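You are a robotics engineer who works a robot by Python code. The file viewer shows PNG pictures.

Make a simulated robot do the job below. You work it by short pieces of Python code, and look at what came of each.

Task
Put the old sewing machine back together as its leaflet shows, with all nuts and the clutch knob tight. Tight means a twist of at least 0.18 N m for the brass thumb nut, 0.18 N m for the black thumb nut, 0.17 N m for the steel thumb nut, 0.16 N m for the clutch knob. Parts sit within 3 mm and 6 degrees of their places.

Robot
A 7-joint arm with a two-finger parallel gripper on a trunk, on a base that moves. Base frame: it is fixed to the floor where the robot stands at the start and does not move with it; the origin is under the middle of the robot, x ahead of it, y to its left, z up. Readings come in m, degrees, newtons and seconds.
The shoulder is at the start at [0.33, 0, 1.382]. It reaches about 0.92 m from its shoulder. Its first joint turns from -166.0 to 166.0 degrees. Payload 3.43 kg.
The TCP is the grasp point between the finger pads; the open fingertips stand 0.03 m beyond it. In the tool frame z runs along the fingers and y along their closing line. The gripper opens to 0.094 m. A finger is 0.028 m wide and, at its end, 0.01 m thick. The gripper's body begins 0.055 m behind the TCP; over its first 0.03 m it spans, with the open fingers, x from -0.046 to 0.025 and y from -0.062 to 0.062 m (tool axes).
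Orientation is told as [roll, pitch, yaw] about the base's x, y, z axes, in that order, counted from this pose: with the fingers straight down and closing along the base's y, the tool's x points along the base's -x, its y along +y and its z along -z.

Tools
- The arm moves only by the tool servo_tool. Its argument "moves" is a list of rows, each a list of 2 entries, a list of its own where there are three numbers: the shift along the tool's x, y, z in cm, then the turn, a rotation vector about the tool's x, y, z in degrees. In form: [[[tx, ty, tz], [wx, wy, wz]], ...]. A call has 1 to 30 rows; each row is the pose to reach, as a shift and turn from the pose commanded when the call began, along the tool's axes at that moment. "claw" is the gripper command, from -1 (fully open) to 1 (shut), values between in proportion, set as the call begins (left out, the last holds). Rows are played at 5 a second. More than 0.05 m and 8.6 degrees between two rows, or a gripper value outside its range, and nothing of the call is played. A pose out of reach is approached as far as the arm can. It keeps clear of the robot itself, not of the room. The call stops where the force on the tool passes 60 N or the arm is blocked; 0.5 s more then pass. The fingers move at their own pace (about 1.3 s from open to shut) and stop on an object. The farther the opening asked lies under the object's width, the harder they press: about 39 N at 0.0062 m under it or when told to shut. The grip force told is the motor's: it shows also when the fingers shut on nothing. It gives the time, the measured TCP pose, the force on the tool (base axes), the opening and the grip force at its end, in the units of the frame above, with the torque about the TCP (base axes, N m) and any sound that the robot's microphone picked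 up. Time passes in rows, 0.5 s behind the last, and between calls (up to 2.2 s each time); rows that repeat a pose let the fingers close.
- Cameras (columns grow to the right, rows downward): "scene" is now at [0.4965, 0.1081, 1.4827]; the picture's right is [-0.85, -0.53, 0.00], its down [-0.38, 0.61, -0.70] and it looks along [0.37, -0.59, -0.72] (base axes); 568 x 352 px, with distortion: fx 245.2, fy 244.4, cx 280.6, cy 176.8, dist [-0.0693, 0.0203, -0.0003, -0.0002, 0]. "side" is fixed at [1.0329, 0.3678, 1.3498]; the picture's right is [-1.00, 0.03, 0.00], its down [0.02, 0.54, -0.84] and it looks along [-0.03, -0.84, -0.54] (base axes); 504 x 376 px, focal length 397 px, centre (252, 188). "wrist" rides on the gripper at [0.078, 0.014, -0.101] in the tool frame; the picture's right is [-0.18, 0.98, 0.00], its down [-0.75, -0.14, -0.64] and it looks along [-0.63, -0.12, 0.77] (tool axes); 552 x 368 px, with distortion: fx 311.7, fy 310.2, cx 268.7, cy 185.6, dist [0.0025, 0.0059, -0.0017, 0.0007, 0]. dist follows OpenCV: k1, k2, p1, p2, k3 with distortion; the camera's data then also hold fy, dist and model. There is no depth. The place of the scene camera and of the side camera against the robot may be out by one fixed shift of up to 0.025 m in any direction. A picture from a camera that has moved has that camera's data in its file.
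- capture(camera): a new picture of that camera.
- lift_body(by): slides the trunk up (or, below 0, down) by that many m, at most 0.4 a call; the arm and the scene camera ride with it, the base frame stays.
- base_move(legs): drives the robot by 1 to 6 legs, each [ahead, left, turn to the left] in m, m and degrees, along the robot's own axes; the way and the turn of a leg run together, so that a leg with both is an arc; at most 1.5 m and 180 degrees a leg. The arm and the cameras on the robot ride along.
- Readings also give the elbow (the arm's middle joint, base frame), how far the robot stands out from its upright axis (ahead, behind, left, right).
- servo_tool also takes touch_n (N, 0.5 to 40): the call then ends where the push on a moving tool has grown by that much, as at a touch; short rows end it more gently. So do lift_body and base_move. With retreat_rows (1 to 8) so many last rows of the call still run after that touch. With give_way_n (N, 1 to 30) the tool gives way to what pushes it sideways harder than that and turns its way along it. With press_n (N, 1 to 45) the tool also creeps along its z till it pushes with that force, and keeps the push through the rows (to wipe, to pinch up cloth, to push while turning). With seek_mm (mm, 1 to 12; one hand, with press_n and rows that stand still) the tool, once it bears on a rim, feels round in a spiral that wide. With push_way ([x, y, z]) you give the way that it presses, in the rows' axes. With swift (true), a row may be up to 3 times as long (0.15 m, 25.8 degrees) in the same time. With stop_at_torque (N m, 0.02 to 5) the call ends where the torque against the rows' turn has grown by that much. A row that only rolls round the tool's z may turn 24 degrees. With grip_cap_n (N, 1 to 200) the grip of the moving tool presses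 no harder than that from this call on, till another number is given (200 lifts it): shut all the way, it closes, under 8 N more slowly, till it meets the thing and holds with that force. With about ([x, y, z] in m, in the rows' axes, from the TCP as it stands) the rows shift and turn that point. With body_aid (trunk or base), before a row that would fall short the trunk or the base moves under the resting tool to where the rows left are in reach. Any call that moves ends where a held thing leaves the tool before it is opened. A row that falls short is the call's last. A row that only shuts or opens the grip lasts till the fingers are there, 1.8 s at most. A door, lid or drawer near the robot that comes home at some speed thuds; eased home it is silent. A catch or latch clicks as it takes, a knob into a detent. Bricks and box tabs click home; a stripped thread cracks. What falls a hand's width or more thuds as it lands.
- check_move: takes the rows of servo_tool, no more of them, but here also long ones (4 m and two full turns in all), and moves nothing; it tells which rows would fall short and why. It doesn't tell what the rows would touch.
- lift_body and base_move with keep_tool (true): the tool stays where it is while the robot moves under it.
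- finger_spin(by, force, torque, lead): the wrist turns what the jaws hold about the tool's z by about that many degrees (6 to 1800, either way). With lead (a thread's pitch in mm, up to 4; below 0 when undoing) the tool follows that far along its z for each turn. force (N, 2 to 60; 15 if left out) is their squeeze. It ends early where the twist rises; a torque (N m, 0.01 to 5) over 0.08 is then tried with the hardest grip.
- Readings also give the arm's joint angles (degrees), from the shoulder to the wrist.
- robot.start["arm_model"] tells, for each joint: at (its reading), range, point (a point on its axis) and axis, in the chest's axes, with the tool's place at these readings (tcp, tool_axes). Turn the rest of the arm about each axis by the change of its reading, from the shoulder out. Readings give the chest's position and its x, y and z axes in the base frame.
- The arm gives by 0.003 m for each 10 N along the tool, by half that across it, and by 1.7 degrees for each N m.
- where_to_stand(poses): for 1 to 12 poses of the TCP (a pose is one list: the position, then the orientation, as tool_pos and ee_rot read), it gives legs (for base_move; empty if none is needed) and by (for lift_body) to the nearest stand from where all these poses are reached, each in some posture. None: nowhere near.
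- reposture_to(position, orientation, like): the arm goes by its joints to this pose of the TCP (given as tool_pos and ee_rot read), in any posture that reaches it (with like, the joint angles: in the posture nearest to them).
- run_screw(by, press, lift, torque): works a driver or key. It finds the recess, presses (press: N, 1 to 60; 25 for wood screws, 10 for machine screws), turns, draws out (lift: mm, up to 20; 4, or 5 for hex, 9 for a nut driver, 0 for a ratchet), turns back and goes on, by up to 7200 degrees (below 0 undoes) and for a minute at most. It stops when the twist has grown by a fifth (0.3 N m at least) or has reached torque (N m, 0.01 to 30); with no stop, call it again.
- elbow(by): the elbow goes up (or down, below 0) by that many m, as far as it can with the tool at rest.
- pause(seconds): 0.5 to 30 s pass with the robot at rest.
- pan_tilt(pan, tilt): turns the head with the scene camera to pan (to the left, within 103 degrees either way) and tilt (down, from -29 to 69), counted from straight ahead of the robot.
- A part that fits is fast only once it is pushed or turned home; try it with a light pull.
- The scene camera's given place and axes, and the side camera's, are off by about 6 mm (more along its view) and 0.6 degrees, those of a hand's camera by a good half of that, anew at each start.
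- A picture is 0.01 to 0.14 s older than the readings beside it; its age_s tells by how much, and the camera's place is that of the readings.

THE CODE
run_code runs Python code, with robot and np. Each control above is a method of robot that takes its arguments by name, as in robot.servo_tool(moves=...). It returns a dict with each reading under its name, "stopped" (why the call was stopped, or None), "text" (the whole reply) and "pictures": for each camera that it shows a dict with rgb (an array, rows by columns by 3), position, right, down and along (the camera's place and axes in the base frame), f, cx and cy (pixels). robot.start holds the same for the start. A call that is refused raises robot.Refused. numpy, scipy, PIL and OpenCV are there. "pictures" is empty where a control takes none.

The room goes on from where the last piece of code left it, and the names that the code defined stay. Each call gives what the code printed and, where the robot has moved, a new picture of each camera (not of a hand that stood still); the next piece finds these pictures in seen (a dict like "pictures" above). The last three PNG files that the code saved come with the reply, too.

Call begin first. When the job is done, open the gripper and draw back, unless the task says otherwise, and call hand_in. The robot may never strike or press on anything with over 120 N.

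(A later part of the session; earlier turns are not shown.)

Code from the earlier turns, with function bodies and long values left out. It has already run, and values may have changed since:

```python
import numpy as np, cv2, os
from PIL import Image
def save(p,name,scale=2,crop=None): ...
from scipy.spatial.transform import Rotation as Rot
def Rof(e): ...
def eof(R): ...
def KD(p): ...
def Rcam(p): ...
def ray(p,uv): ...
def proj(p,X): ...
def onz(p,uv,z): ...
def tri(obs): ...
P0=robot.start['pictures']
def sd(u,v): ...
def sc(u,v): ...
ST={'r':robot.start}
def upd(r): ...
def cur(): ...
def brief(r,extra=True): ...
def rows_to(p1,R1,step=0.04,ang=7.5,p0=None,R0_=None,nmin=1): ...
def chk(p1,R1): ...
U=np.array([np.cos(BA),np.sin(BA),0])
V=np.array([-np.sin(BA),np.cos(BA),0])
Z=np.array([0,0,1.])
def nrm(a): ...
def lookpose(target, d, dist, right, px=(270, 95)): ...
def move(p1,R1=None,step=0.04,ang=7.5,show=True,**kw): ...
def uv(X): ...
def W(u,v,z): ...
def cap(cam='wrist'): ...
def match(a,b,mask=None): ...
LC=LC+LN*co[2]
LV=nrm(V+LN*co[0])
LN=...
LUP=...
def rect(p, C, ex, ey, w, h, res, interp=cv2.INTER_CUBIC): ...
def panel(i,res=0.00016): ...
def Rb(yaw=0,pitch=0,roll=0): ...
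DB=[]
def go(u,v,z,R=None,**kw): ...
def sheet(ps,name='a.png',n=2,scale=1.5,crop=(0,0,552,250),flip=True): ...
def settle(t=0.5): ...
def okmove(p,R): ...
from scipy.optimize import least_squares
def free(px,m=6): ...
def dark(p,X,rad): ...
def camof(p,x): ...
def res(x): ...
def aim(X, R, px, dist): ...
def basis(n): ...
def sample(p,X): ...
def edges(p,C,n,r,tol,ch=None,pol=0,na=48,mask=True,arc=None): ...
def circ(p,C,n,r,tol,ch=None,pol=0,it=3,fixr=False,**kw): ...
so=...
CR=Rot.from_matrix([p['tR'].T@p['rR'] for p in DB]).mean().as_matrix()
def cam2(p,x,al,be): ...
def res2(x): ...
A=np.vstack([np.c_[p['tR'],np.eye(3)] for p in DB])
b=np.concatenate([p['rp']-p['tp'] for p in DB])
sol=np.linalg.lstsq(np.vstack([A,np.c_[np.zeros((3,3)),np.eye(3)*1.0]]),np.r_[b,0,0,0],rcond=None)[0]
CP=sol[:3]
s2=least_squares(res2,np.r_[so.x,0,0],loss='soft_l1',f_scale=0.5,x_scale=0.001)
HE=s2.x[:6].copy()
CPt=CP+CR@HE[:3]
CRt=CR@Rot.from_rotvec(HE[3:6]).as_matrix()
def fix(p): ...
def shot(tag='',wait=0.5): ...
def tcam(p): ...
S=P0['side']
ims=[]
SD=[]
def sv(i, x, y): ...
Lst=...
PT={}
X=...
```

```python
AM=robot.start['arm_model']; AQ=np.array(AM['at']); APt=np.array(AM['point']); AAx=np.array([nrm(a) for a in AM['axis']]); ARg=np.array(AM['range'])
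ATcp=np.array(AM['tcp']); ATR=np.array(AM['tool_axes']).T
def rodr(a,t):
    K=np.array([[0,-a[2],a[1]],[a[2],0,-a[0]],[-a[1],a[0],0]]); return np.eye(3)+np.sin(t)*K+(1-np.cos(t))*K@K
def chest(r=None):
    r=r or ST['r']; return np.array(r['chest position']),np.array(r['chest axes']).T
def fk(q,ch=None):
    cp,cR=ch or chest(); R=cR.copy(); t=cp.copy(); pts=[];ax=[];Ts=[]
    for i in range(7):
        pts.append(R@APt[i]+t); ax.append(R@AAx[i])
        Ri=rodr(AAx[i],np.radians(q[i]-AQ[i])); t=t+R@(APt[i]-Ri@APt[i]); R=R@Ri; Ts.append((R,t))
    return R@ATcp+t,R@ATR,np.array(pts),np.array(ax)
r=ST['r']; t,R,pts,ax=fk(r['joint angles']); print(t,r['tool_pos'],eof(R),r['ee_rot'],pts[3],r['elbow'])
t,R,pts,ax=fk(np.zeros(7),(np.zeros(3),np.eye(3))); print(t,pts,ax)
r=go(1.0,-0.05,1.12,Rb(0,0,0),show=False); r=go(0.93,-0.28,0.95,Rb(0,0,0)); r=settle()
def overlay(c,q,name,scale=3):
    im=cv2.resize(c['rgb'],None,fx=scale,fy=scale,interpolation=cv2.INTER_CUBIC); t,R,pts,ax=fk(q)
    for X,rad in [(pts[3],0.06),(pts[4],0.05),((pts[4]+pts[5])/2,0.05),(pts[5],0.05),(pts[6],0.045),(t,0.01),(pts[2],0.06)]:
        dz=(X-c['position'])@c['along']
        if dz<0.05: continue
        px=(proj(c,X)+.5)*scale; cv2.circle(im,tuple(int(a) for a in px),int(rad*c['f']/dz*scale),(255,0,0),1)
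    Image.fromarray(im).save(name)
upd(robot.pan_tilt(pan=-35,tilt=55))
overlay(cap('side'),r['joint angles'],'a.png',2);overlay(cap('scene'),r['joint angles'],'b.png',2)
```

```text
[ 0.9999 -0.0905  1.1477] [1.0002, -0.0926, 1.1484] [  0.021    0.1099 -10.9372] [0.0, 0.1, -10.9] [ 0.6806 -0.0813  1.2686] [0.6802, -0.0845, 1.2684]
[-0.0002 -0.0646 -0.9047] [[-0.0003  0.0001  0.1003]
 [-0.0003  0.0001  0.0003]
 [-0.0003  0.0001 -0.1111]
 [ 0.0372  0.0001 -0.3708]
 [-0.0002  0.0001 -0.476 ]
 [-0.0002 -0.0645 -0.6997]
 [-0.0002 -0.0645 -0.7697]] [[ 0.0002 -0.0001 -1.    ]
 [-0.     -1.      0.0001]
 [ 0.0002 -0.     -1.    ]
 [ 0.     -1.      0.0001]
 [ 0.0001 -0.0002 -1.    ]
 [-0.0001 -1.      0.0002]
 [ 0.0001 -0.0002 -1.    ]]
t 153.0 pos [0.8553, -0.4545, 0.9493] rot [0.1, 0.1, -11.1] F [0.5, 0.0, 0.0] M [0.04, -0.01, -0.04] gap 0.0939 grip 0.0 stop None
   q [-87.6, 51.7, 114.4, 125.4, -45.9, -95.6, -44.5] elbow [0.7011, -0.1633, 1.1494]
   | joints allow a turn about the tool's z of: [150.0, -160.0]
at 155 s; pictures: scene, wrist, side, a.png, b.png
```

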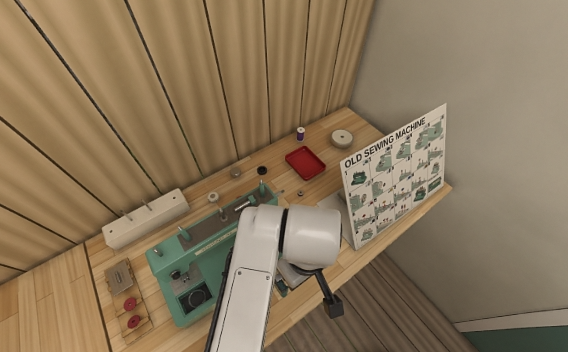

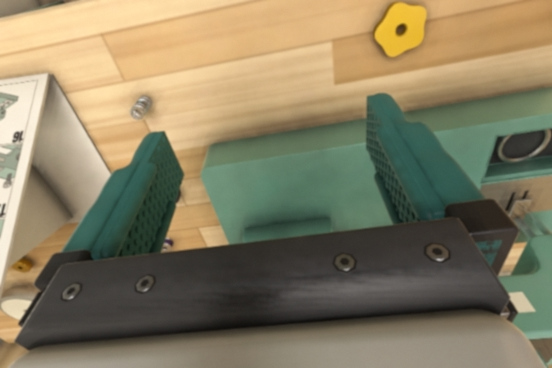

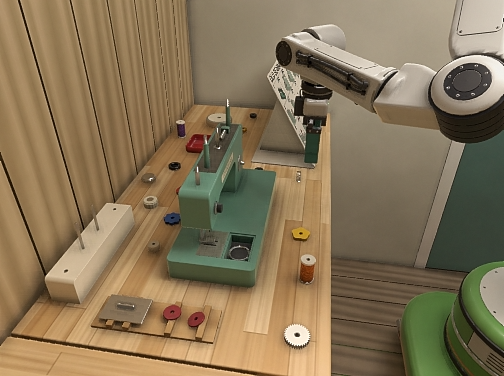

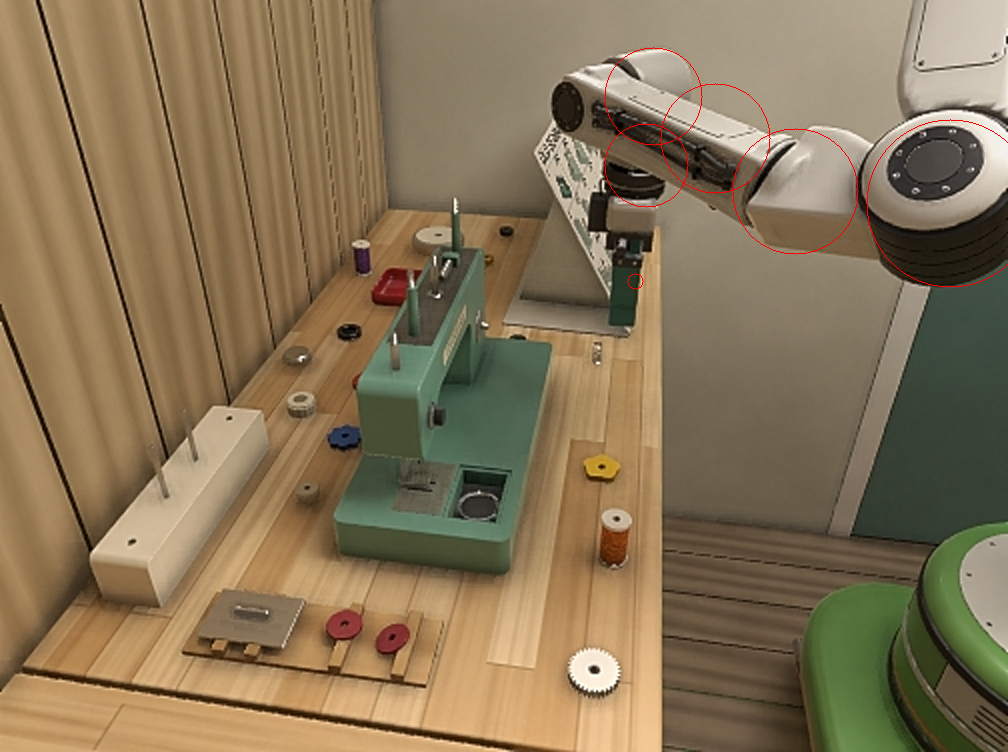

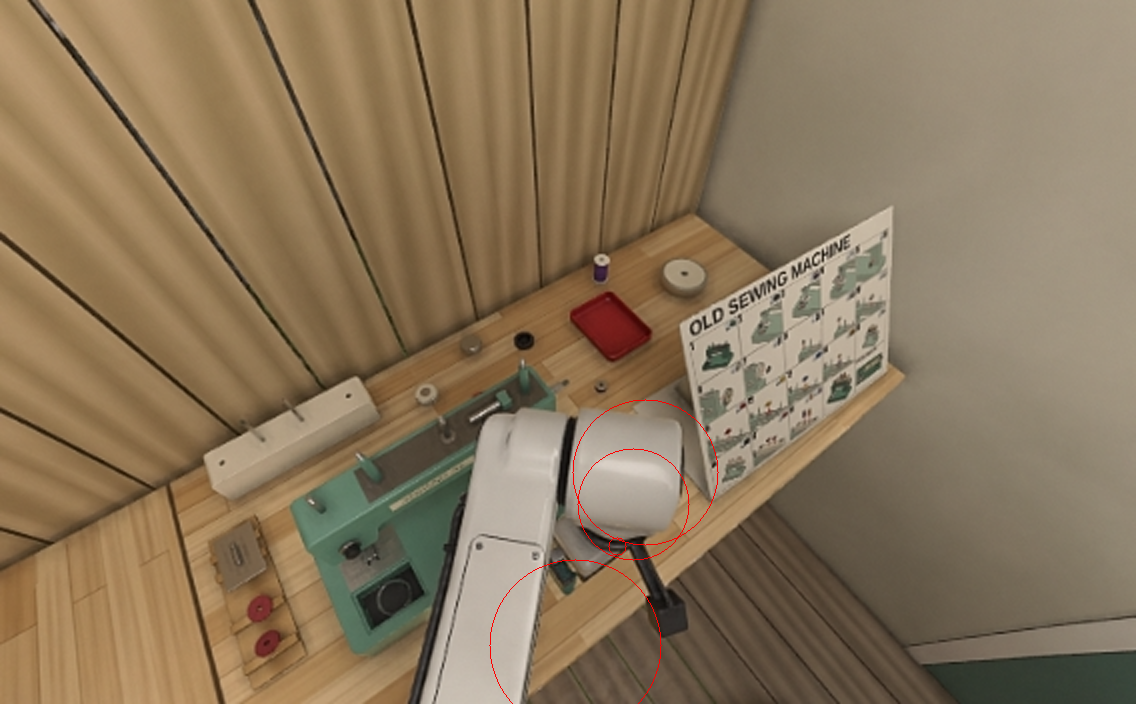

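```python
def grip(claw,n=3,**kw):
    return upd(robot.servo_tool(moves=[[[0,0,0],[0,0,0]]]*n,claw=claw,**kw))
r=go(0.93,-0.28,0.81,Rb(0),claw=1)
w_=shot('closed')
r=upd(robot.servo_tool(moves=[[[0,0,0.2*i],[0,0,0]] for i in range(1,17)],touch_n=2)); brief(r)
w2=shot('touch'); brief(ST['r']); print(uv(w2['T']), ST['r'].get('mean force'))
```

```text
t 155.9 pos [0.8628, -0.4512, 0.8109] rot [-0.2, -0.4, -11.6] F [-0.3, 0.7, -0.6] M [-0.02, -0.05, 0.01] gap 0.017 grip 0.1 stop None
   q [-88.8, 46.3, 125.5, 105.1, -37.0, -76.6, -37.3] elbow [0.6865, -0.1863, 1.1197]
   | joints allow a turn about the tool's z of: [250.0, -170.0]
t 159.5 pos [0.8605, -0.4526, 0.7905] rot [-0.1, -0.3, -11.6] F [-0.5, 0.2, 1.8] M [0.01, 0.0, 0.0] gap 0.0003 grip 29.7 stop stopped in row 12: the force on the tool changed by as much as was asked; the commanded pose now lies on the row's line, as far along as the tool got
   q [-88.4, 44.9, 126.4, 101.5, -36.0, -74.0, -36.6] elbow [0.6876, -0.195, 1.1122]
   | joints allow a turn about the tool's z of: [250.0, -170.0]
   | stopped in row 12: the force on the tool changed by as much as was asked; the commanded pose now lies on the row's line, as far along as the tool got
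t 160.0 pos [0.8605, -0.4526, 0.7905] rot [-0.2, -0.3, -11.6] F [0.0, -1.0, 0.9] M [0.01, 0.01, 0.02] gap 0.0003 grip 29.7 stop None
   q [-88.4, 44.9, 126.5, 101.5, -36.0, -74.0, -36.6] elbow [0.6876, -0.195, 1.1122]
   | mean force: [0.05, -0.66, 0.94]
[ 0.9327 -0.2784  0.7904] [0.05, -0.66, 0.94]
at 160 s; pictures: scene, wrist, side
```

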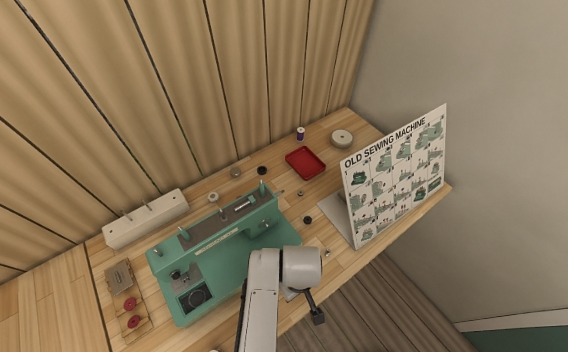

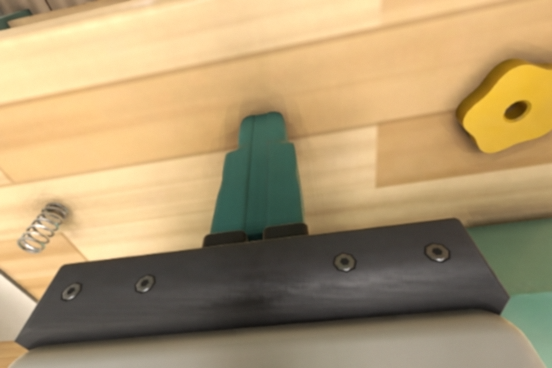

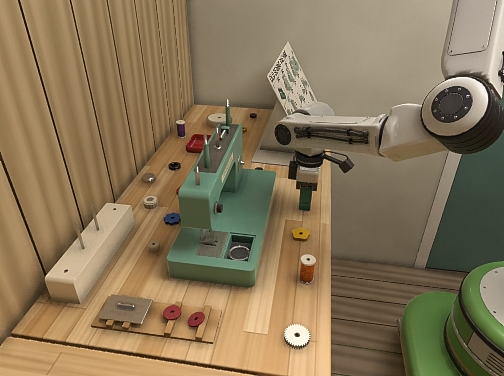

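```python
r=go(0.93,-0.28,0.90,Rb(0),claw=-1,show=False)
def crop(p,c,half=50,scale=6,draw=None,flip=False):
    x0,y0=int(round(c[0]-half)),int(round(c[1]-half))
    M=np.array([[scale,0,-(x0-0.5)*scale-0.5],[0,scale,-(y0-0.5)*scale-0.5]],float)
    im=cv2.warpAffine(p['rgb'],M,(2*half*scale,2*half*scale),flags=cv2.INTER_CUBIC)
    for item in (draw or []):
        X,col=item; px=np.atleast_2d(proj(p,X)); px=px@M[:,:2].T+M[:,2]
        if len(px)==1: cv2.drawMarker(im,tuple(int(round(a)) for a in px[0]),col,cv2.MARKER_CROSS,14,1)
        else: cv2.polylines(im,[np.round(px*16).astype(np.int32)],False,col,1,cv2.LINE_AA,4)
    return im[::-1,::-1] if flip else im
def fingers(gap):
    out=[]
    for s_ in(-1,1):
        y0=s_*gap/2;y1=s_*(gap/2+0.01)
        out.append((np.array([[0.014,y0,-0.04],[0.014,y0,0.03],[0.014,y1,0.03],[0.014,y1,0.0]]),(255,0,0)))
        out.append((np.array([[0.014,y0,0.03],[-0.014,y0,0.03],[-0.014,y0,-0.02]]),(255,0,0)))
    return out
a=crop(tcam(w2),(260,160),80,5,fingers(0.0003)); b=crop(tcam(DB[0]),(160,170),80,5,fingers(0.0939)); c=crop(tcam(DB[0]),(390,150),80,5,fingers(0.0939))
Image.fromarray(np.hstack([b,a,c])).save('a.png')
```

```text
at 161 s; pictures: scene, wrist, side
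```

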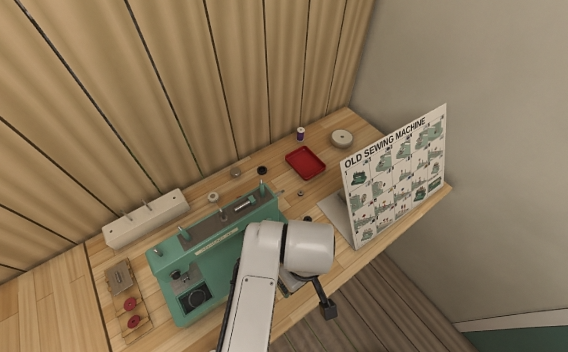

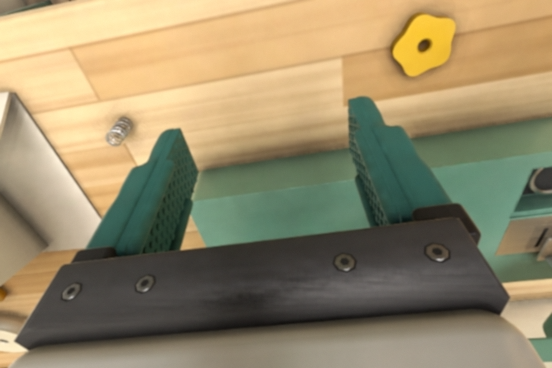

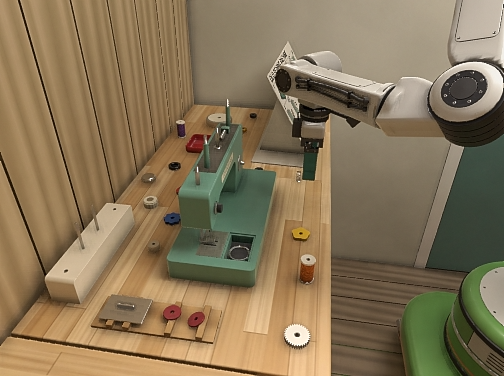

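View /workdir/runs/start0/a.png

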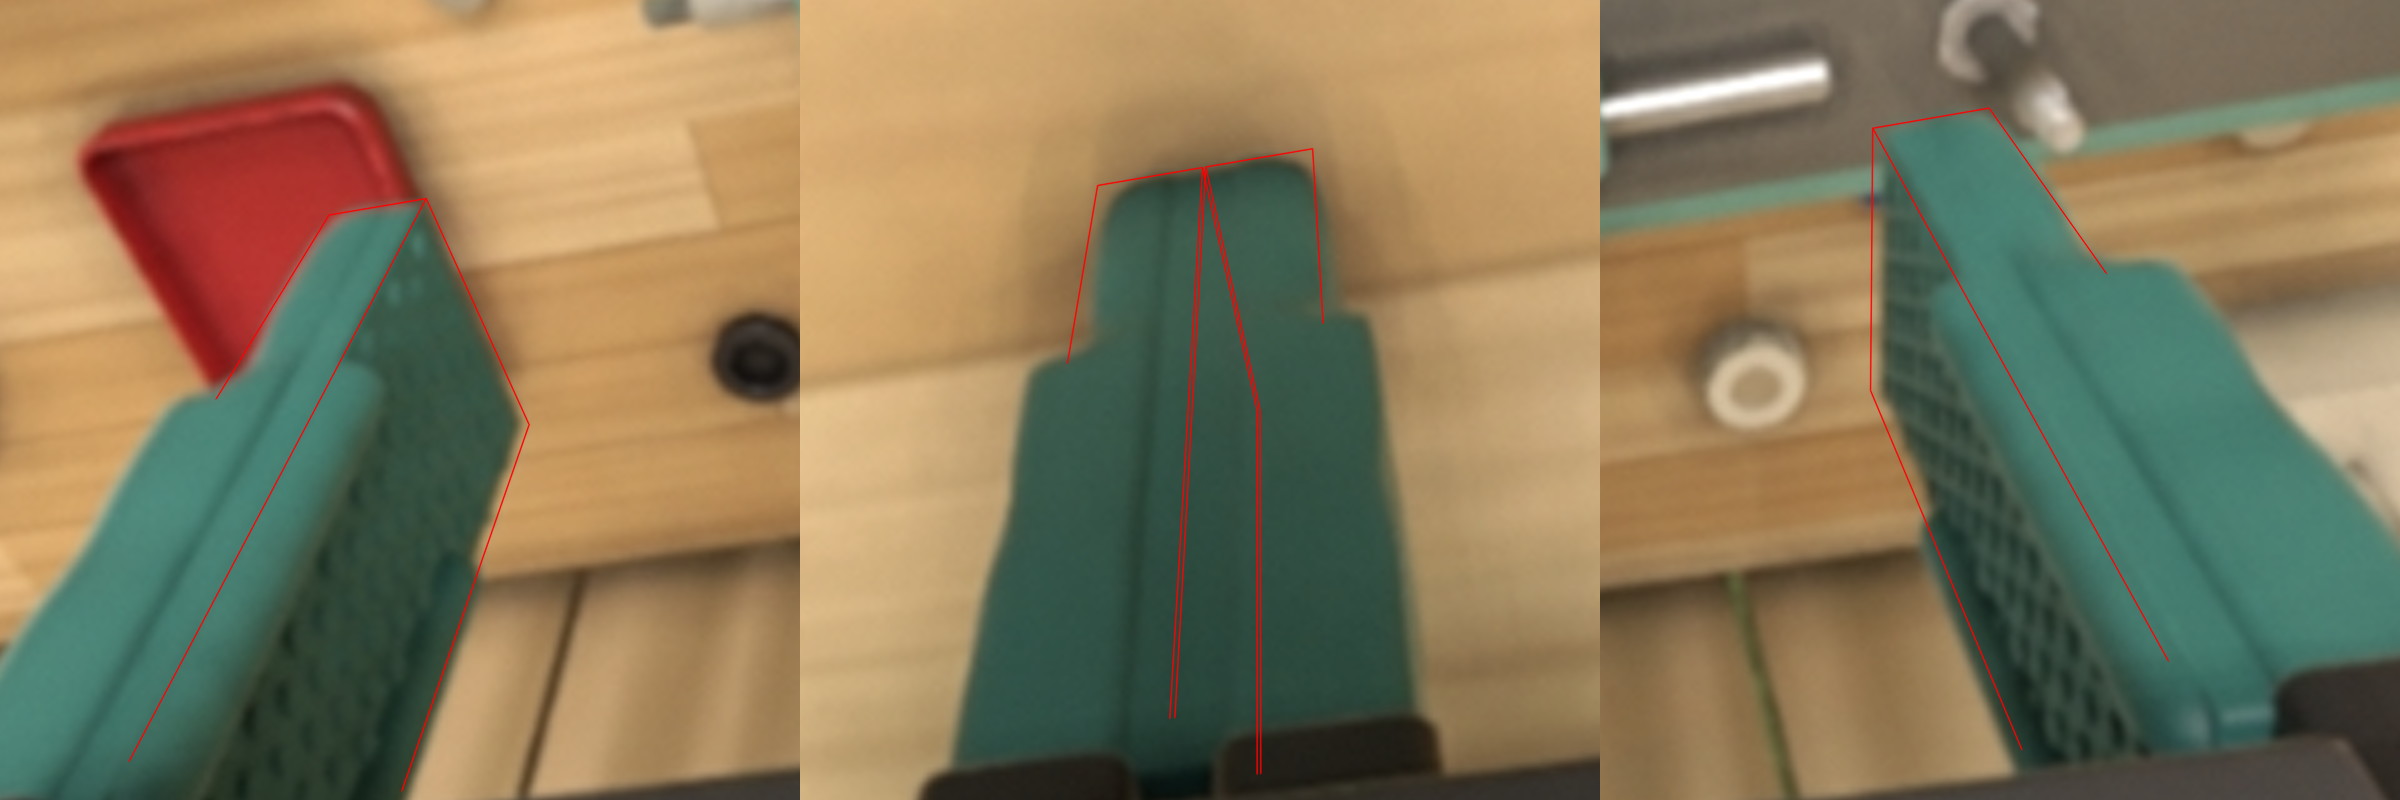

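```python
r=go(0.95,-0.2,0.97,Rb(0),show=False)
WL=W(1.057,-0.054,0.79); VW=[]
for (u,v,z,y,pt,ro) in [(0.97,-0.12,0.93,20,-15,0),(1.01,-0.054,0.90,0,-10,0),(0.97,-0.04,0.92,0,-35,0),(1.0,0.03,0.92,-40,-10,0),(1.03,0.06,0.92,-80,-10,0),(1.03,0.04,1.02,-80,0,0),(1.04,-0.05,1.04,0,0,0)]:
    if not okmove(W(u,v,z),Rb(y,pt,ro)): continue
    r=go(u,v,z,Rb(y,pt,ro),show=False); VW.append(shot('well')); print(uv(cur()[0]),r['joint angles'],uv(np.array(r['elbow'])),r['stopped'])
sheet(VW,n=2,scale=1.5)
```

```text
[ 0.9716 -0.1186  0.9321] [-107.0, 56.5, 112.1, 116.7, -41.3, -76.1, -38.8] [ 0.6153 -0.0028  1.1738] None
[ 1.0106 -0.0528  0.9007] [-97.6, 61.3, 109.3, 95.1, -57.6, -65.5, -7.1] [0.6666 0.0133 1.2049] None
[ 0.9702 -0.0396  0.9184] [-121.5, 60.1, 118.1, 106.2, -53.8, -40.5, 3.1] [ 0.5366 -0.019   1.1892] None
[0.9994 0.0275 0.92  ] [-94.6, 74.1, 116.7, 81.4, -85.9, -55.4, 50.8] [0.6816 0.0505 1.2772] None
[1.0313 0.0614 0.9195] [-86.0, 72.4, 112.5, 64.8, -93.4, -64.1, 100.3] [0.7356 0.042  1.2675] None
[1.03   0.0384 1.0195] [-88.0, 85.4, 110.9, 86.0, -86.1, -68.8, 80.0] [0.7237 0.0616 1.3489] None
[ 1.0381 -0.0497  1.0398] [-86.0, 79.3, 102.9, 97.9, -76.9, -79.3, -14.9] [0.7362 0.0585 1.3201] None
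at 177 s; pictures: scene, wrist, side, a.png
```

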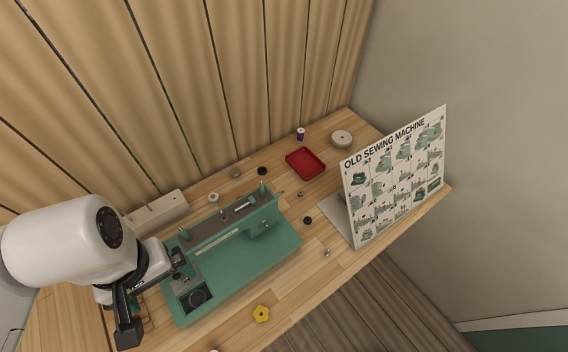

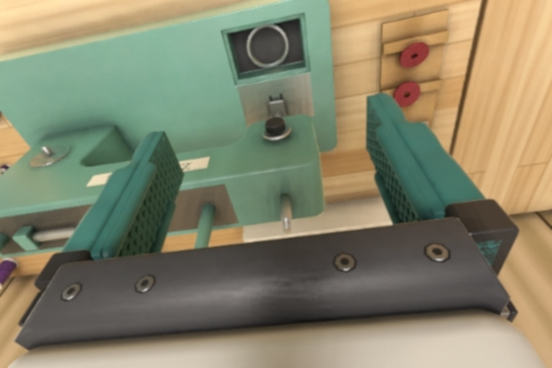

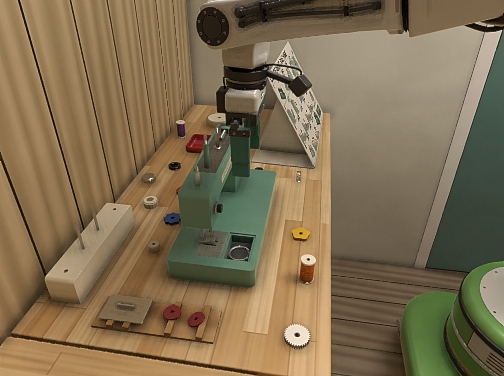

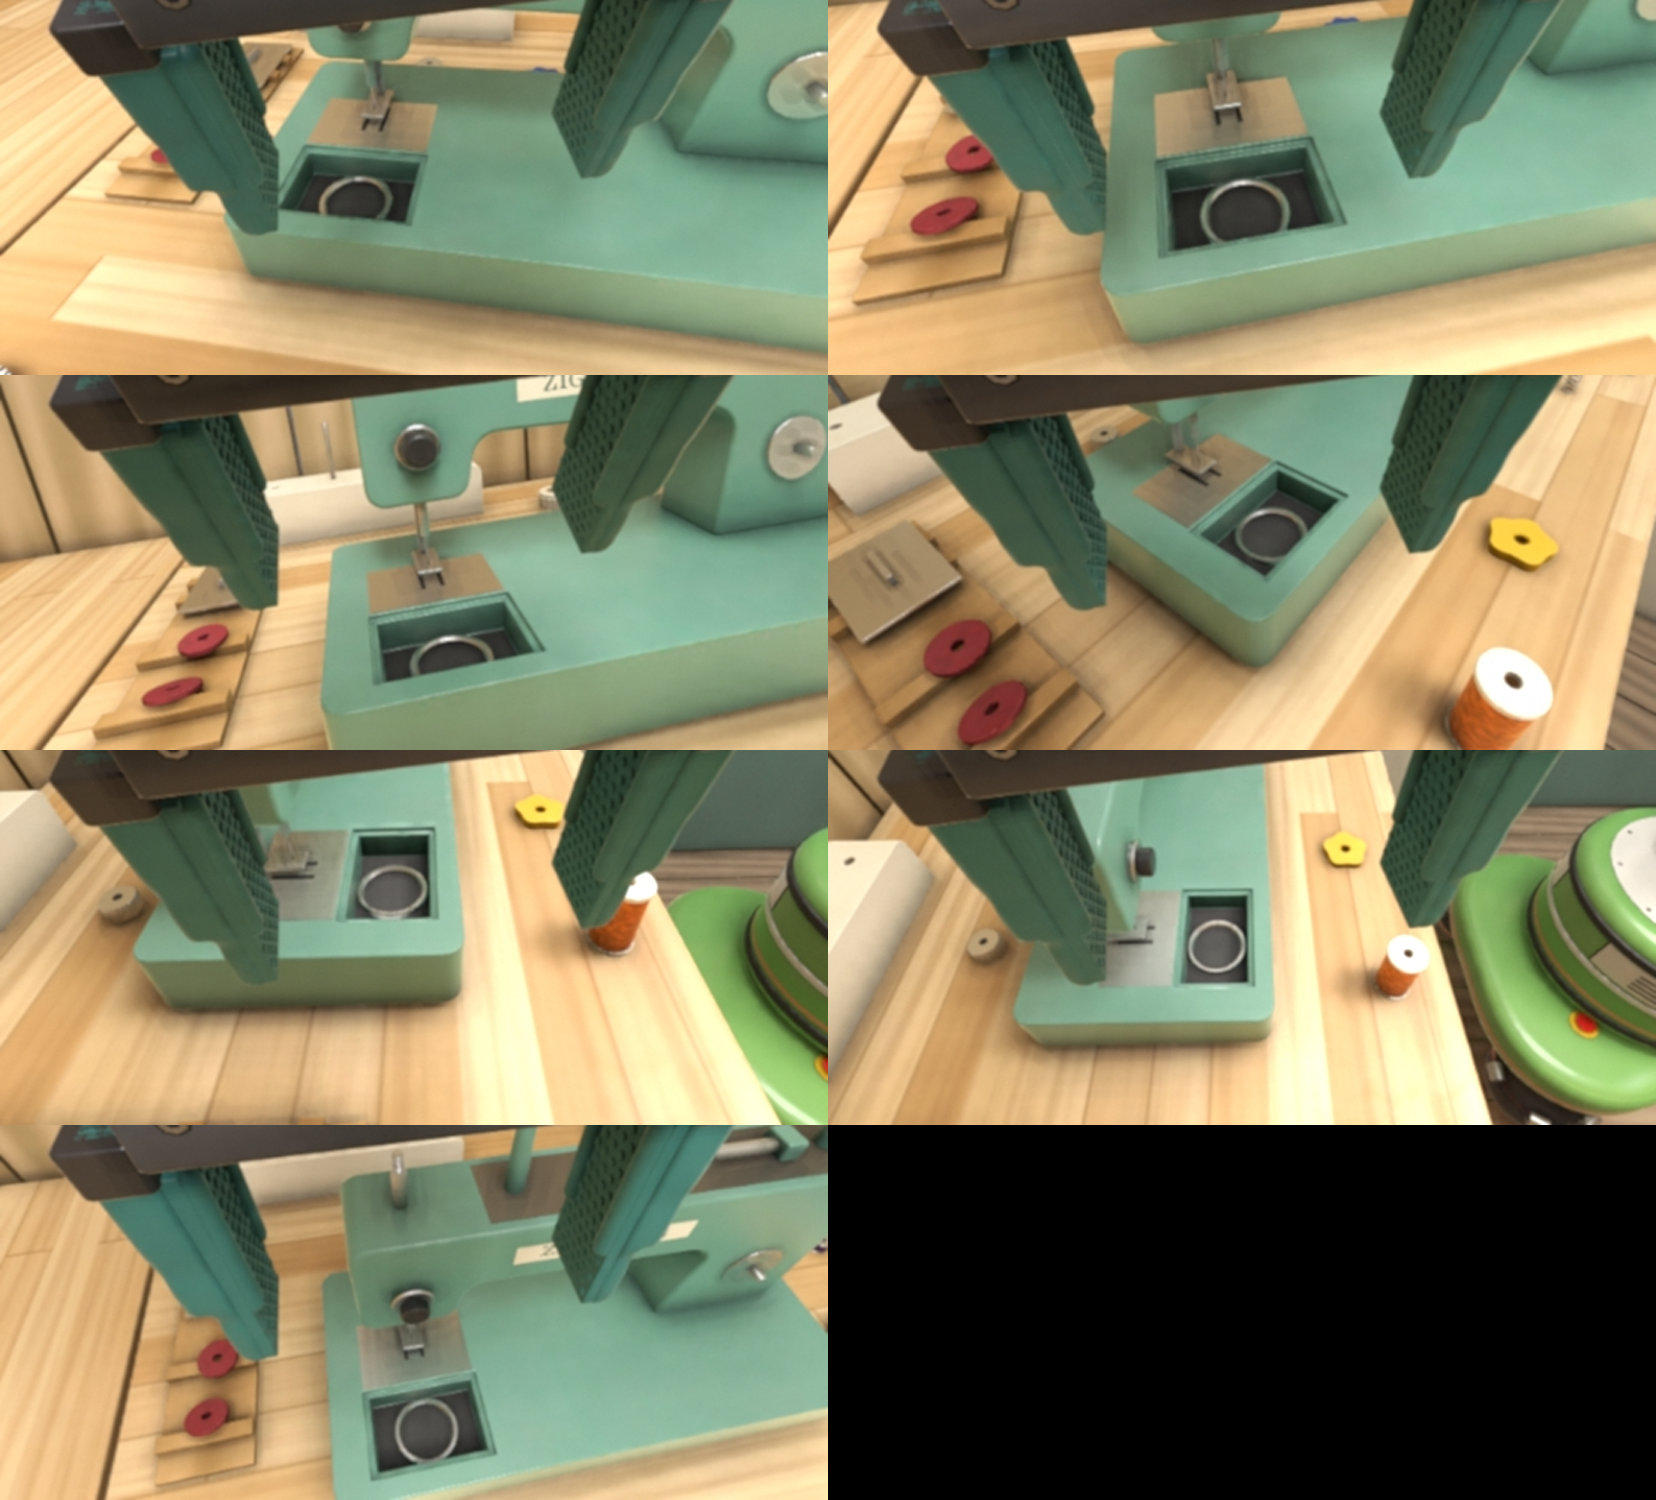

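```python
def mk(L):
    def f(i,x,y):
        x-=828*(i%2); y-=375*(i//2); return (L[i],(551-((x+.5)/1.5-.5),249-((y+.5)/1.5-.5)))
    return f
vw=mk(VW)
for k,l in {'well back left':[(0,304,147),(1,1156,162),(2,369,617),(3,1192,531),(6,362,1392)],'well back right':[(0,428,154),(1,1311,139),(2,510,593),(3,1275,463),(4,353,829),(5,1183,890),(6,478,1378)],
 'well front right':[(0,412,225),(1,1347,224),(2,545,650),(3,1348,495),(4,436,828),(5,1252,889),(6,496,1453)],'well front left':[(1,1159,256),(2,374,685),(3,1266,576),(4,437,918),(5,1254,985),(6,371,1479)],
 'knob':[(2,416,447),(5,1155,859),(6,415,1312)],'ring':[(1,1245,213),(3,1270,534),(4,392,891),(5,1216,946),(6,426,1431)],'colFL':[(0,680,150),(1,1547,73),(2,718,533),(6,660,1311)],'floorBR':[(4,362,858),(5,1187,907),(6,463,1407)]}.items():
    X,e=tri([vw(*a) for a in l]); PT[k]=uv(X); print(k,uv(X),np.round(e,1))
def grid(p,c,w,h,res,ex=None,ey=None,step=0.01,marks=[]):
    # rectified picture round bench point c; right = -V, up = U unless given
    ex=-V if ex is None else ex; ey=U if ey is None else ey; C=W(*c)
    im=np.ascontiguousarray(rect(p,C,ex,ey,w,h,res)); ny,nx=im.shape[:2]
    for e,L,horiz in((ex,w,True),(ey,h,False)):
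        k=np.argmax(abs(uv(e))); sg=np.sign(uv(e)[k])
        for val in np.arange(np.ceil((c[k]-L/2)/step),np.floor((c[k]+L/2)/step)+1)*step:
            o=(val-c[k])*sg/res
            if horiz:
                x=int(round((nx-1)/2+o)); cv2.line(im,(x,0),(x,12),(255,0,0),1); cv2.putText(im,'%d'%round(val*1000),(x-14,24),0,0.38,(255,0,0),1)
            else:
                y=int(round((ny-1)/2-o)); cv2.line(im,(0,y),(12,y),(255,0,0),1); cv2.putText(im,'%d'%round(val*1000),(13,y+4),0,0.38,(255,0,0),1)
    for m in marks:
        m=np.atleast_2d(m); Xs=np.array([W(*a) for a in m])-C; px=np.c_[(nx-1)/2+Xs@ex/res,(ny-1)/2-Xs@ey/res]
        if len(m)==1: cv2.drawMarker(im,tuple(int(round(a)) for a in px[0]),(0,0,255),cv2.MARKER_CROSS,16,1)
        else: cv2.polylines(im,[np.round(px*16).astype(np.int32)],False,(0,0,255),1,cv2.LINE_AA,4)
    return im
def tile(ims,n,name='a.png'):
    ims=list(ims)
    while len(ims)%n: ims.append(ims[0]*0)
    Image.fromarray(np.vstack([np.hstack(ims[i:i+n]) for i in range(0,len(ims),n)])).save(name)
def ring(c,r,a=(1,0,0),b=(0,1,0)): return np.array([np.array(c)+r*np.cos(t)*np.array(a)+r*np.sin(t)*np.array(b) for t in np.linspace(0,2*np.pi,49)])
tile([grid(VW[i],(1.057,-0.054,0.7925),0.1,0.08,0.0002) for i in (0,1,3,4,5,6)],3)
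```

```text
well back left [ 1.0824 -0.0123  0.8096] [1.1 0.7 0.4 1.3 1.1]
well back right [ 1.0828 -0.0942  0.8083] [2.2 1.3 0.9 1.3 1.1 0.8 4.3]
well front right [ 1.028  -0.0939  0.8092] [1.8 1.1 0.7 0.3 1.3 0.3 0.7]
well front left [ 1.0279 -0.0121  0.8107] [1.  1.9 2.5 1.1 0.3 1. ]
knob [ 1.0873 -0.0512  0.9034] [1.7 1.2 1.4]
ring [ 1.0559 -0.0523  0.7908] [1.  0.3 0.6 0.6 1.8]
colFL [ 1.1034 -0.2468  0.8126] [0.5 1.9 0.6 1.9]
floorBR [ 1.0756 -0.0847  0.79  ] [3.  5.7 9.4]
at 177 s; pictures: a.png
```

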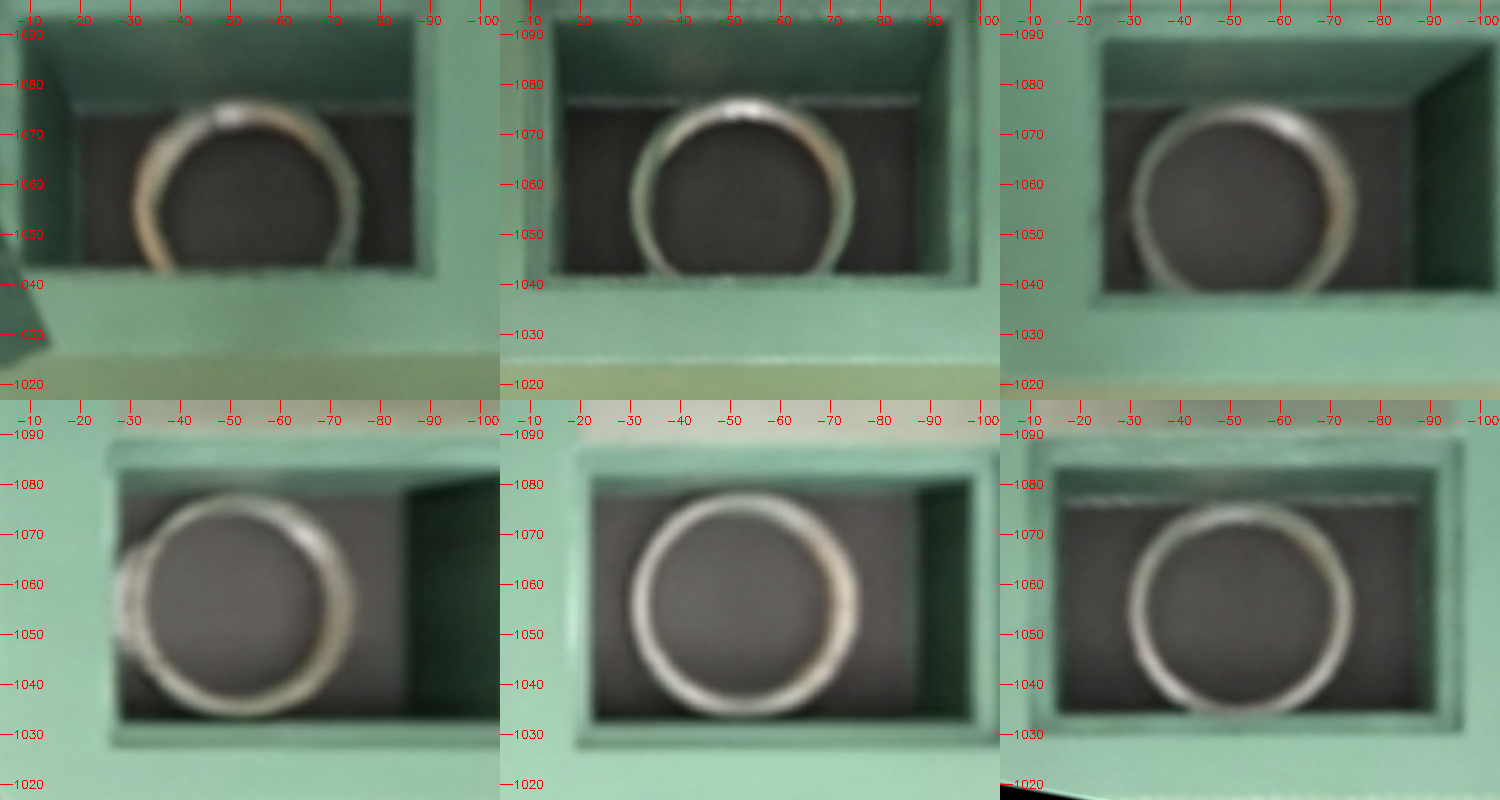

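```python
PT['gear']=uv(s2.x[6:9]);PT['spool']=uv(s2.x[9:12]);PT['yellow']=uv(s2.x[12:15])
sp={'gear':(891,1003),'yellow':(902,700),'spool':(925,778),'purple':(542,365),'wheel':(658,352),'felt2':(517,936),'felt1':(588,956),'steel':(460,731),'dial':(452,599),'ring':(718,758),'well front left':(753,784),'well front right':(767,706),'well back right':(690,701),'well back left':(671,778),'postC':(654,383),'postS':(592,500)}
def sidecam(x,c=None):
    q=dict(c or P0['side']); q['position']=P0['side']['position']+x[:3]; q['right'],q['down'],q['along']=(Rcam(P0['side'])@Rot.from_rotvec(x[3:6]).as_matrix()).T; return q
f=lambda x:np.concatenate([proj(sidecam(x),W(*PT[k]))-np.array(sd(*a)[1]) for k,a in sp.items()])
ss=least_squares(f,np.zeros(6),loss='soft_l1',f_scale=0.5,x_scale=0.001);SX=ss.x;print(SX,np.round(ss.fun.reshape(-1,2),1).tolist())
def side(): return sidecam(SX,cap('side'))
r=go(1.0,0.05,1.12,Rb(0),show=False)
SD2=[]
X=np.array([1.05,0.06,1.10])
for y in (11,101):
    r=move(X,Rb(y),show=False); w_=shot('fing'); SD2.append((side(),w_))
def toolview(c,w_,ex,off,res=0.0003):
    C=w_['T']+w_['R']@np.array(off); e=w_['R']@np.array(ex); im=np.ascontiguousarray(rect(c,C,e,-w_['R'][:,2],0.24,0.27,res)); ny,nx=im.shape[:2]
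    for k in range(-12,13):
        x=int(round((nx-1)/2+k*0.01/res)); cv2.line(im,(x,0),(x,10),(255,0,0),1); cv2.putText(im,str(k),(x-8,22),0,0.4,(255,0,0),1)
    for k in range(-21,5):
        y=int(round((ny-1)/2+(k*0.01-off[2])/res)); cv2.line(im,(0,y),(10,y),(255,0,0),1); cv2.putText(im,str(k),(12,y+4),0,0.4,(255,0,0),1)
    return im
tile([toolview(*SD2[0],(1,0,0),(0,0.02,-0.08)),toolview(*SD2[1],(0,1,0),(-0.046,0,-0.08))],2)
```

```text
[-0.0097 -0.0074 -0.0097  0.0011  0.0035 -0.0142] [[0.2, 0.4], [0.2, 0.1], [0.1, 0.0], [0.0, -0.0], [0.2, -0.0], [-0.3, -0.5], [0.3, 0.0], [-0.2, 0.9], [-0.6, -0.1], [-0.1, 0.4], [-1.5, -0.5], [0.5, -0.5], [0.6, -1.6], [-1.7, -1.6], [-0.3, 1.1], [0.5, 1.8]]
at 184 s; pictures: scene, wrist, side, a.png
```

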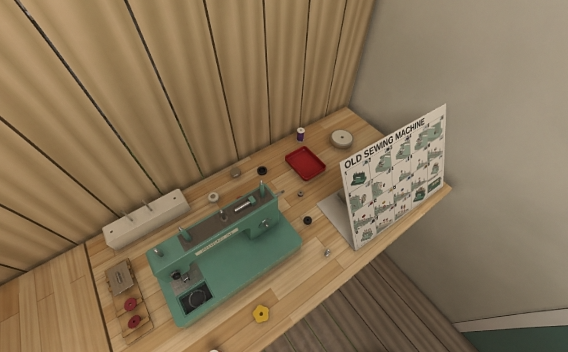

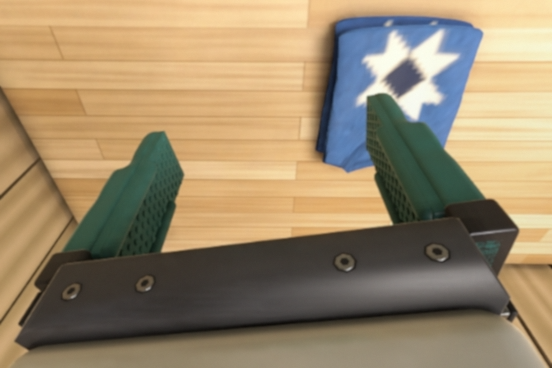

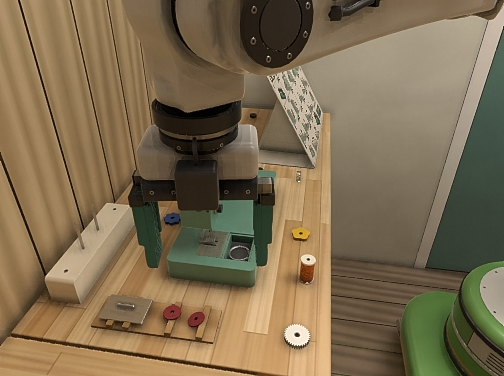

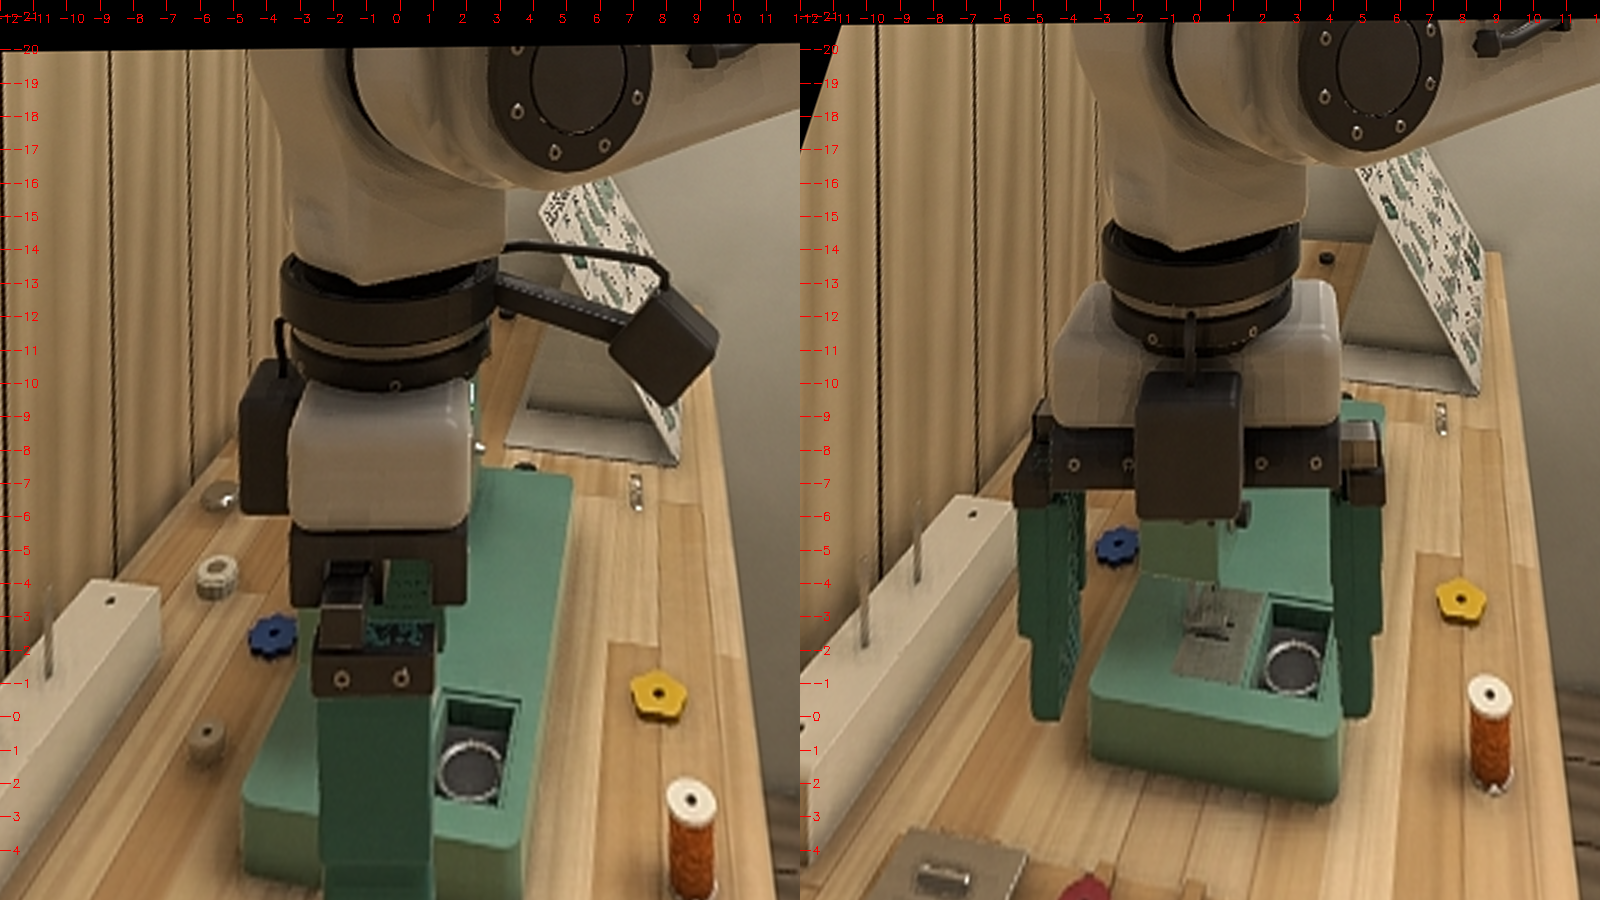

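```python
BM=np.array([U,V,Z])  # world -> bench
ENV={}
def box(n,u0,u1,v0,v1,z0,z1): ENV[n]=('b',np.array([(u0+u1)/2,(v0+v1)/2,(z0+z1)/2]),abs(np.array([u1-u0,v1-v0,z1-z0]))/2,np.eye(3))
def caps(n,a,b,r): ENV[n]=('c',np.array(a,float),np.array(b,float),r)
box('bench',0.868,1.5,-0.94,0.19,0.5,0.76); box('sidetable',-0.5,1.5,0.185,0.8,0.7,0.762); box('wall',1.417,1.6,-1.2,1,0,2.5); box('rwall',-0.5,1.6,-1.2,-0.955,0,2.5)
box('shirt',0.78,1.03,0.27,0.55,0.76,0.80)
box('bed',1.012,1.187,-0.367,0.012,0.76,0.81); box('column',1.103,1.161,-0.34,-0.245,0.8,0.953); box('arm',1.103,1.161,-0.34,-0.018,0.86,0.953)
caps('knob',(1.096,-0.052,0.903),(1.11,-0.052,0.903),0.012)
caps('postL',(1.132,-0.118,0.95),(1.132,-0.118,1.012),0.006);caps('postR',(1.132,-0.317,0.95),(1.132,-0.317,1.012),0.006);caps('postC',(1.132,-0.208,0.95),(1.132,-0.208,0.99),0.005);caps('postS',(1.132,-0.053,0.95),(1.132,-0.053,0.98),0.005)
caps('shaftW',(1.132,-0.34,0.91),(1.132,-0.38,0.91),0.006);caps('shaftD',(1.092,-0.298,0.867),(1.11,-0.298,0.867),0.004)
Lc=uv(LC-LV*(-0.012)); ENV['leaflet']=('b',Lc-uv(LN)*0.003,np.array([0.218,0.158,0.004]),np.array([uv(LV),uv(LUP),uv(LN)]))
box('leafbase',0.93,1.125,-0.92,-0.485,0.76,0.766)
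caps('spool',(0.916,-0.034,0.76),(0.916,-0.034,0.80),0.017);caps('purple',(1.37,-0.6325,0.76),(1.37,-0.6325,0.80),0.016);caps('spring',(0.9565,-0.409,0.76),(0.9565,-0.409,0.785),0.007)
box('cover',1.33,1.395,-0.15,0.11,0.76,0.82); box('coverpins',1.355,1.37,-0.08,0.02,0.8,0.875); box('rack',1.065,1.275,0.068,0.148,0.76,0.785); box('tray',1.19,1.33,-0.63,-0.51,0.76,0.777)
def sdf(P,o):
    if o[0]=='b':
        q=abs((P-o[1])@o[3].T)-o[2]; return np.linalg.norm(np.maximum(q,0),axis=1)+np.minimum(q.max(1),0)
    ab=o[2]-o[1]; t=np.clip((P-o[1])@ab/(ab@ab),0,1); return np.linalg.norm(P-o[1]-t[:,None]*ab,axis=1)-o[3]
def boxpts(x0,x1,y0,y1,z0,z1,s=0.008):
    g=np.stack(np.meshgrid(*[np.linspace(a,b,max(2,int(abs(b-a)/s)+2)) for a,b in((x0,x1),(y0,y1),(z0,z1))],indexing='ij'),-1); m=np.ones(g.shape[:3],bool); m[1:-1,1:-1,1:-1]=False; return g[m]
HB=np.vstack([boxpts(-0.025,0.025,-0.052,0.052,-0.112,-0.055),boxpts(-0.046,-0.025,-0.017,0.017,-0.11,-0.06)])
def handpts(gap):
    F=np.vstack([boxpts(-0.014,0.014,s_*gap/2,s_*(gap/2+0.01),0,0.03,0.006) for s_ in(-1,1)]+[boxpts(-0.014,0.014,s_*gap/2,s_*(gap/2+0.015),-0.07,0) for s_ in(-1,1)])
    return F
def line(a,b,n): return np.array([a+(b-a)*t for t in np.linspace(0,1,n)])
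def armsph(q,ch=None):
    t,R,pts,ax=fk(q,ch); W5=pts[4]+ax[4]*0.2237
    S=[('upper',line(pts[1],pts[3],8),0.065),('elbow',pts[3][None],0.08),('fore1',line(pts[3],pts[4],4),0.06),('fore2',line(pts[4],W5,10),0.047),('wrist',line(W5,pts[5],4),0.047),('neck',line(pts[5],t-R[:,2]*0.125,5),0.038)]
    return S
def clear(q=None,pose=None,gap=None,ch=None,skip=(),fing=True):
    gap=ST['r']['finger_gap'] if gap is None else gap
    S=armsph(q,ch) if q is not None else []
    t,R=pose if pose is not None else fk(q,ch)[:2]
    S+=[('body',t+HB@R.T,0.0),('cam',t+line(np.array([0.086,0.017,-0.112]),np.array([0.03,0.005,-0.13]),5)@R.T,np.array([0.023,0.015,0.012,0.012,0.012]))]
    if fing: S+=[('fing',t+handpts(gap)@R.T,0.0)]
    out=[]
    for n,P,r_ in S:
        Pb=P@BM.T; best=min(((sdf(Pb,o)-r_).min(),k) for k,o in ENV.items() if k not in skip); out.append((round(float(best[0]),4),n,best[1]))
    return sorted(out)
def ikstep(q,p,R,ch=None,it=12,wts=None):
    q=np.array(q,float)
    for _ in range(it):
        t,Rq,pts,ax=fk(q,ch); e=np.r_[p-t,Rot.from_matrix(R@Rq.T).as_rotvec()*0.3]
        if np.linalg.norm(e)<2e-4: break
        J=np.vstack([np.cross(ax,t-pts).T,ax.T*0.3]); dq=J.T@np.linalg.solve(J@J.T+1e-4*np.eye(6),e); dq*=min(1,0.3/abs(dq).max())
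        q=np.clip(q+np.degrees(dq),ARg[:,0],ARg[:,1])
    return q,np.linalg.norm(e)
def predict(p1,R1,q=None,ch=None,**kw):
    q=np.array(ST['r']['joint angles']) if q is None else q; p0,R0_=fk(q,ch)[:2]; rv=Rot.from_matrix(R0_.T@R1).as_rotvec(); n=int(max(1,np.linalg.norm(p1-p0)/0.025,np.linalg.norm(rv)/0.12)); worst=(9,)
    for t in np.linspace(0,1,n+1)[1:]:
        q,e=ikstep(q,p0+(p1-p0)*t,R0_@Rot.from_rotvec(rv*t).as_matrix(),ch); c=clear(q,ch=ch,**kw)[0]; worst=min(worst,c)
    return q,e,worst
def status():
    r=ST['r']; print('uv',uv(cur()[0]),'rot',np.round(eof(cur()[1])+[0,0,11.06],1),'q',r['joint angles'],'elb',uv(np.array(r['elbow'])),'gap',r['finger_gap'],'F',r['contact_force'],'clr',clear(r['joint angles'],cur())[:3])
def safe(u,v,z,R=None,marg=0.012,seg=0.12,skip=(),fing=True,show=False,**kw):
    p1=W(u,v,z); R1=cur()[1] if R is None else R
    if not okmove(p1,R1): raise RuntimeError('reach')
    p0,R0_=cur(); rv=Rot.from_matrix(R0_.T@R1).as_rotvec(); n=int(np.ceil(max(0.01,np.linalg.norm(p1-p0)/seg,np.linalg.norm(rv)/0.8)))
    for t in np.linspace(0,1,n+1)[1:]:
        pp,RR=p0+(p1-p0)*t,R0_@Rot.from_rotvec(rv*t).as_matrix()
        q,e,w=predict(pp,RR,skip=skip,fing=fing)
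        if w[0]<marg: status(); raise RuntimeError('clearance %s on the way to %s'%(w,uv(pp)))
        r=move(pp,RR,show=False,**kw)
        if r['stopped']: brief(r); raise RuntimeError('stopped')
    if show: status()
    return r
status()
print(predict(W(1.0,-0.2,1.15),Rb(0)))
safe(1.0,-0.2,1.15,Rb(0),show=True)
print(uv(onz(side(),(402,330),0.22)))
```

```text
uv [1.0205 0.2622 1.0997] rot [  0.1   0.  101. ] q [-80.8, 80.0, 82.7, 36.0, -78.3, -86.2, -56.4] elb [0.7698 0.0523 1.336 ] gap 0.094 F [-0.1, -0.6, 0.4] clr [(0.2698, 'fing', 'shirt'), (0.31, 'cam', 'arm'), (0.3337, 'body', 'arm')]
(array([-78.6016,  80.4282,  90.3506, 122.7238, -81.7265, -94.8752, -44.1043]), np.float64(2.844390195054547e-06), (0.1206, 'fing', 'postL'))
uv [ 1.0021 -0.1982  1.1486] rot [-0.2  0.1 -0. ] q [-78.5, 81.2, 90.2, 122.1, -82.8, -94.4, -43.5] elb [0.7832 0.0479 1.333 ] gap 0.094 F [0.4, 0.5, -0.1] clr [(0.153, 'fing', 'postL'), (0.214, 'body', 'postL'), (0.2591, 'neck', 'postL')]
[ 0.5645 -0.3982  0.22  ]
at 189 s; pictures: scene, wrist, side
```

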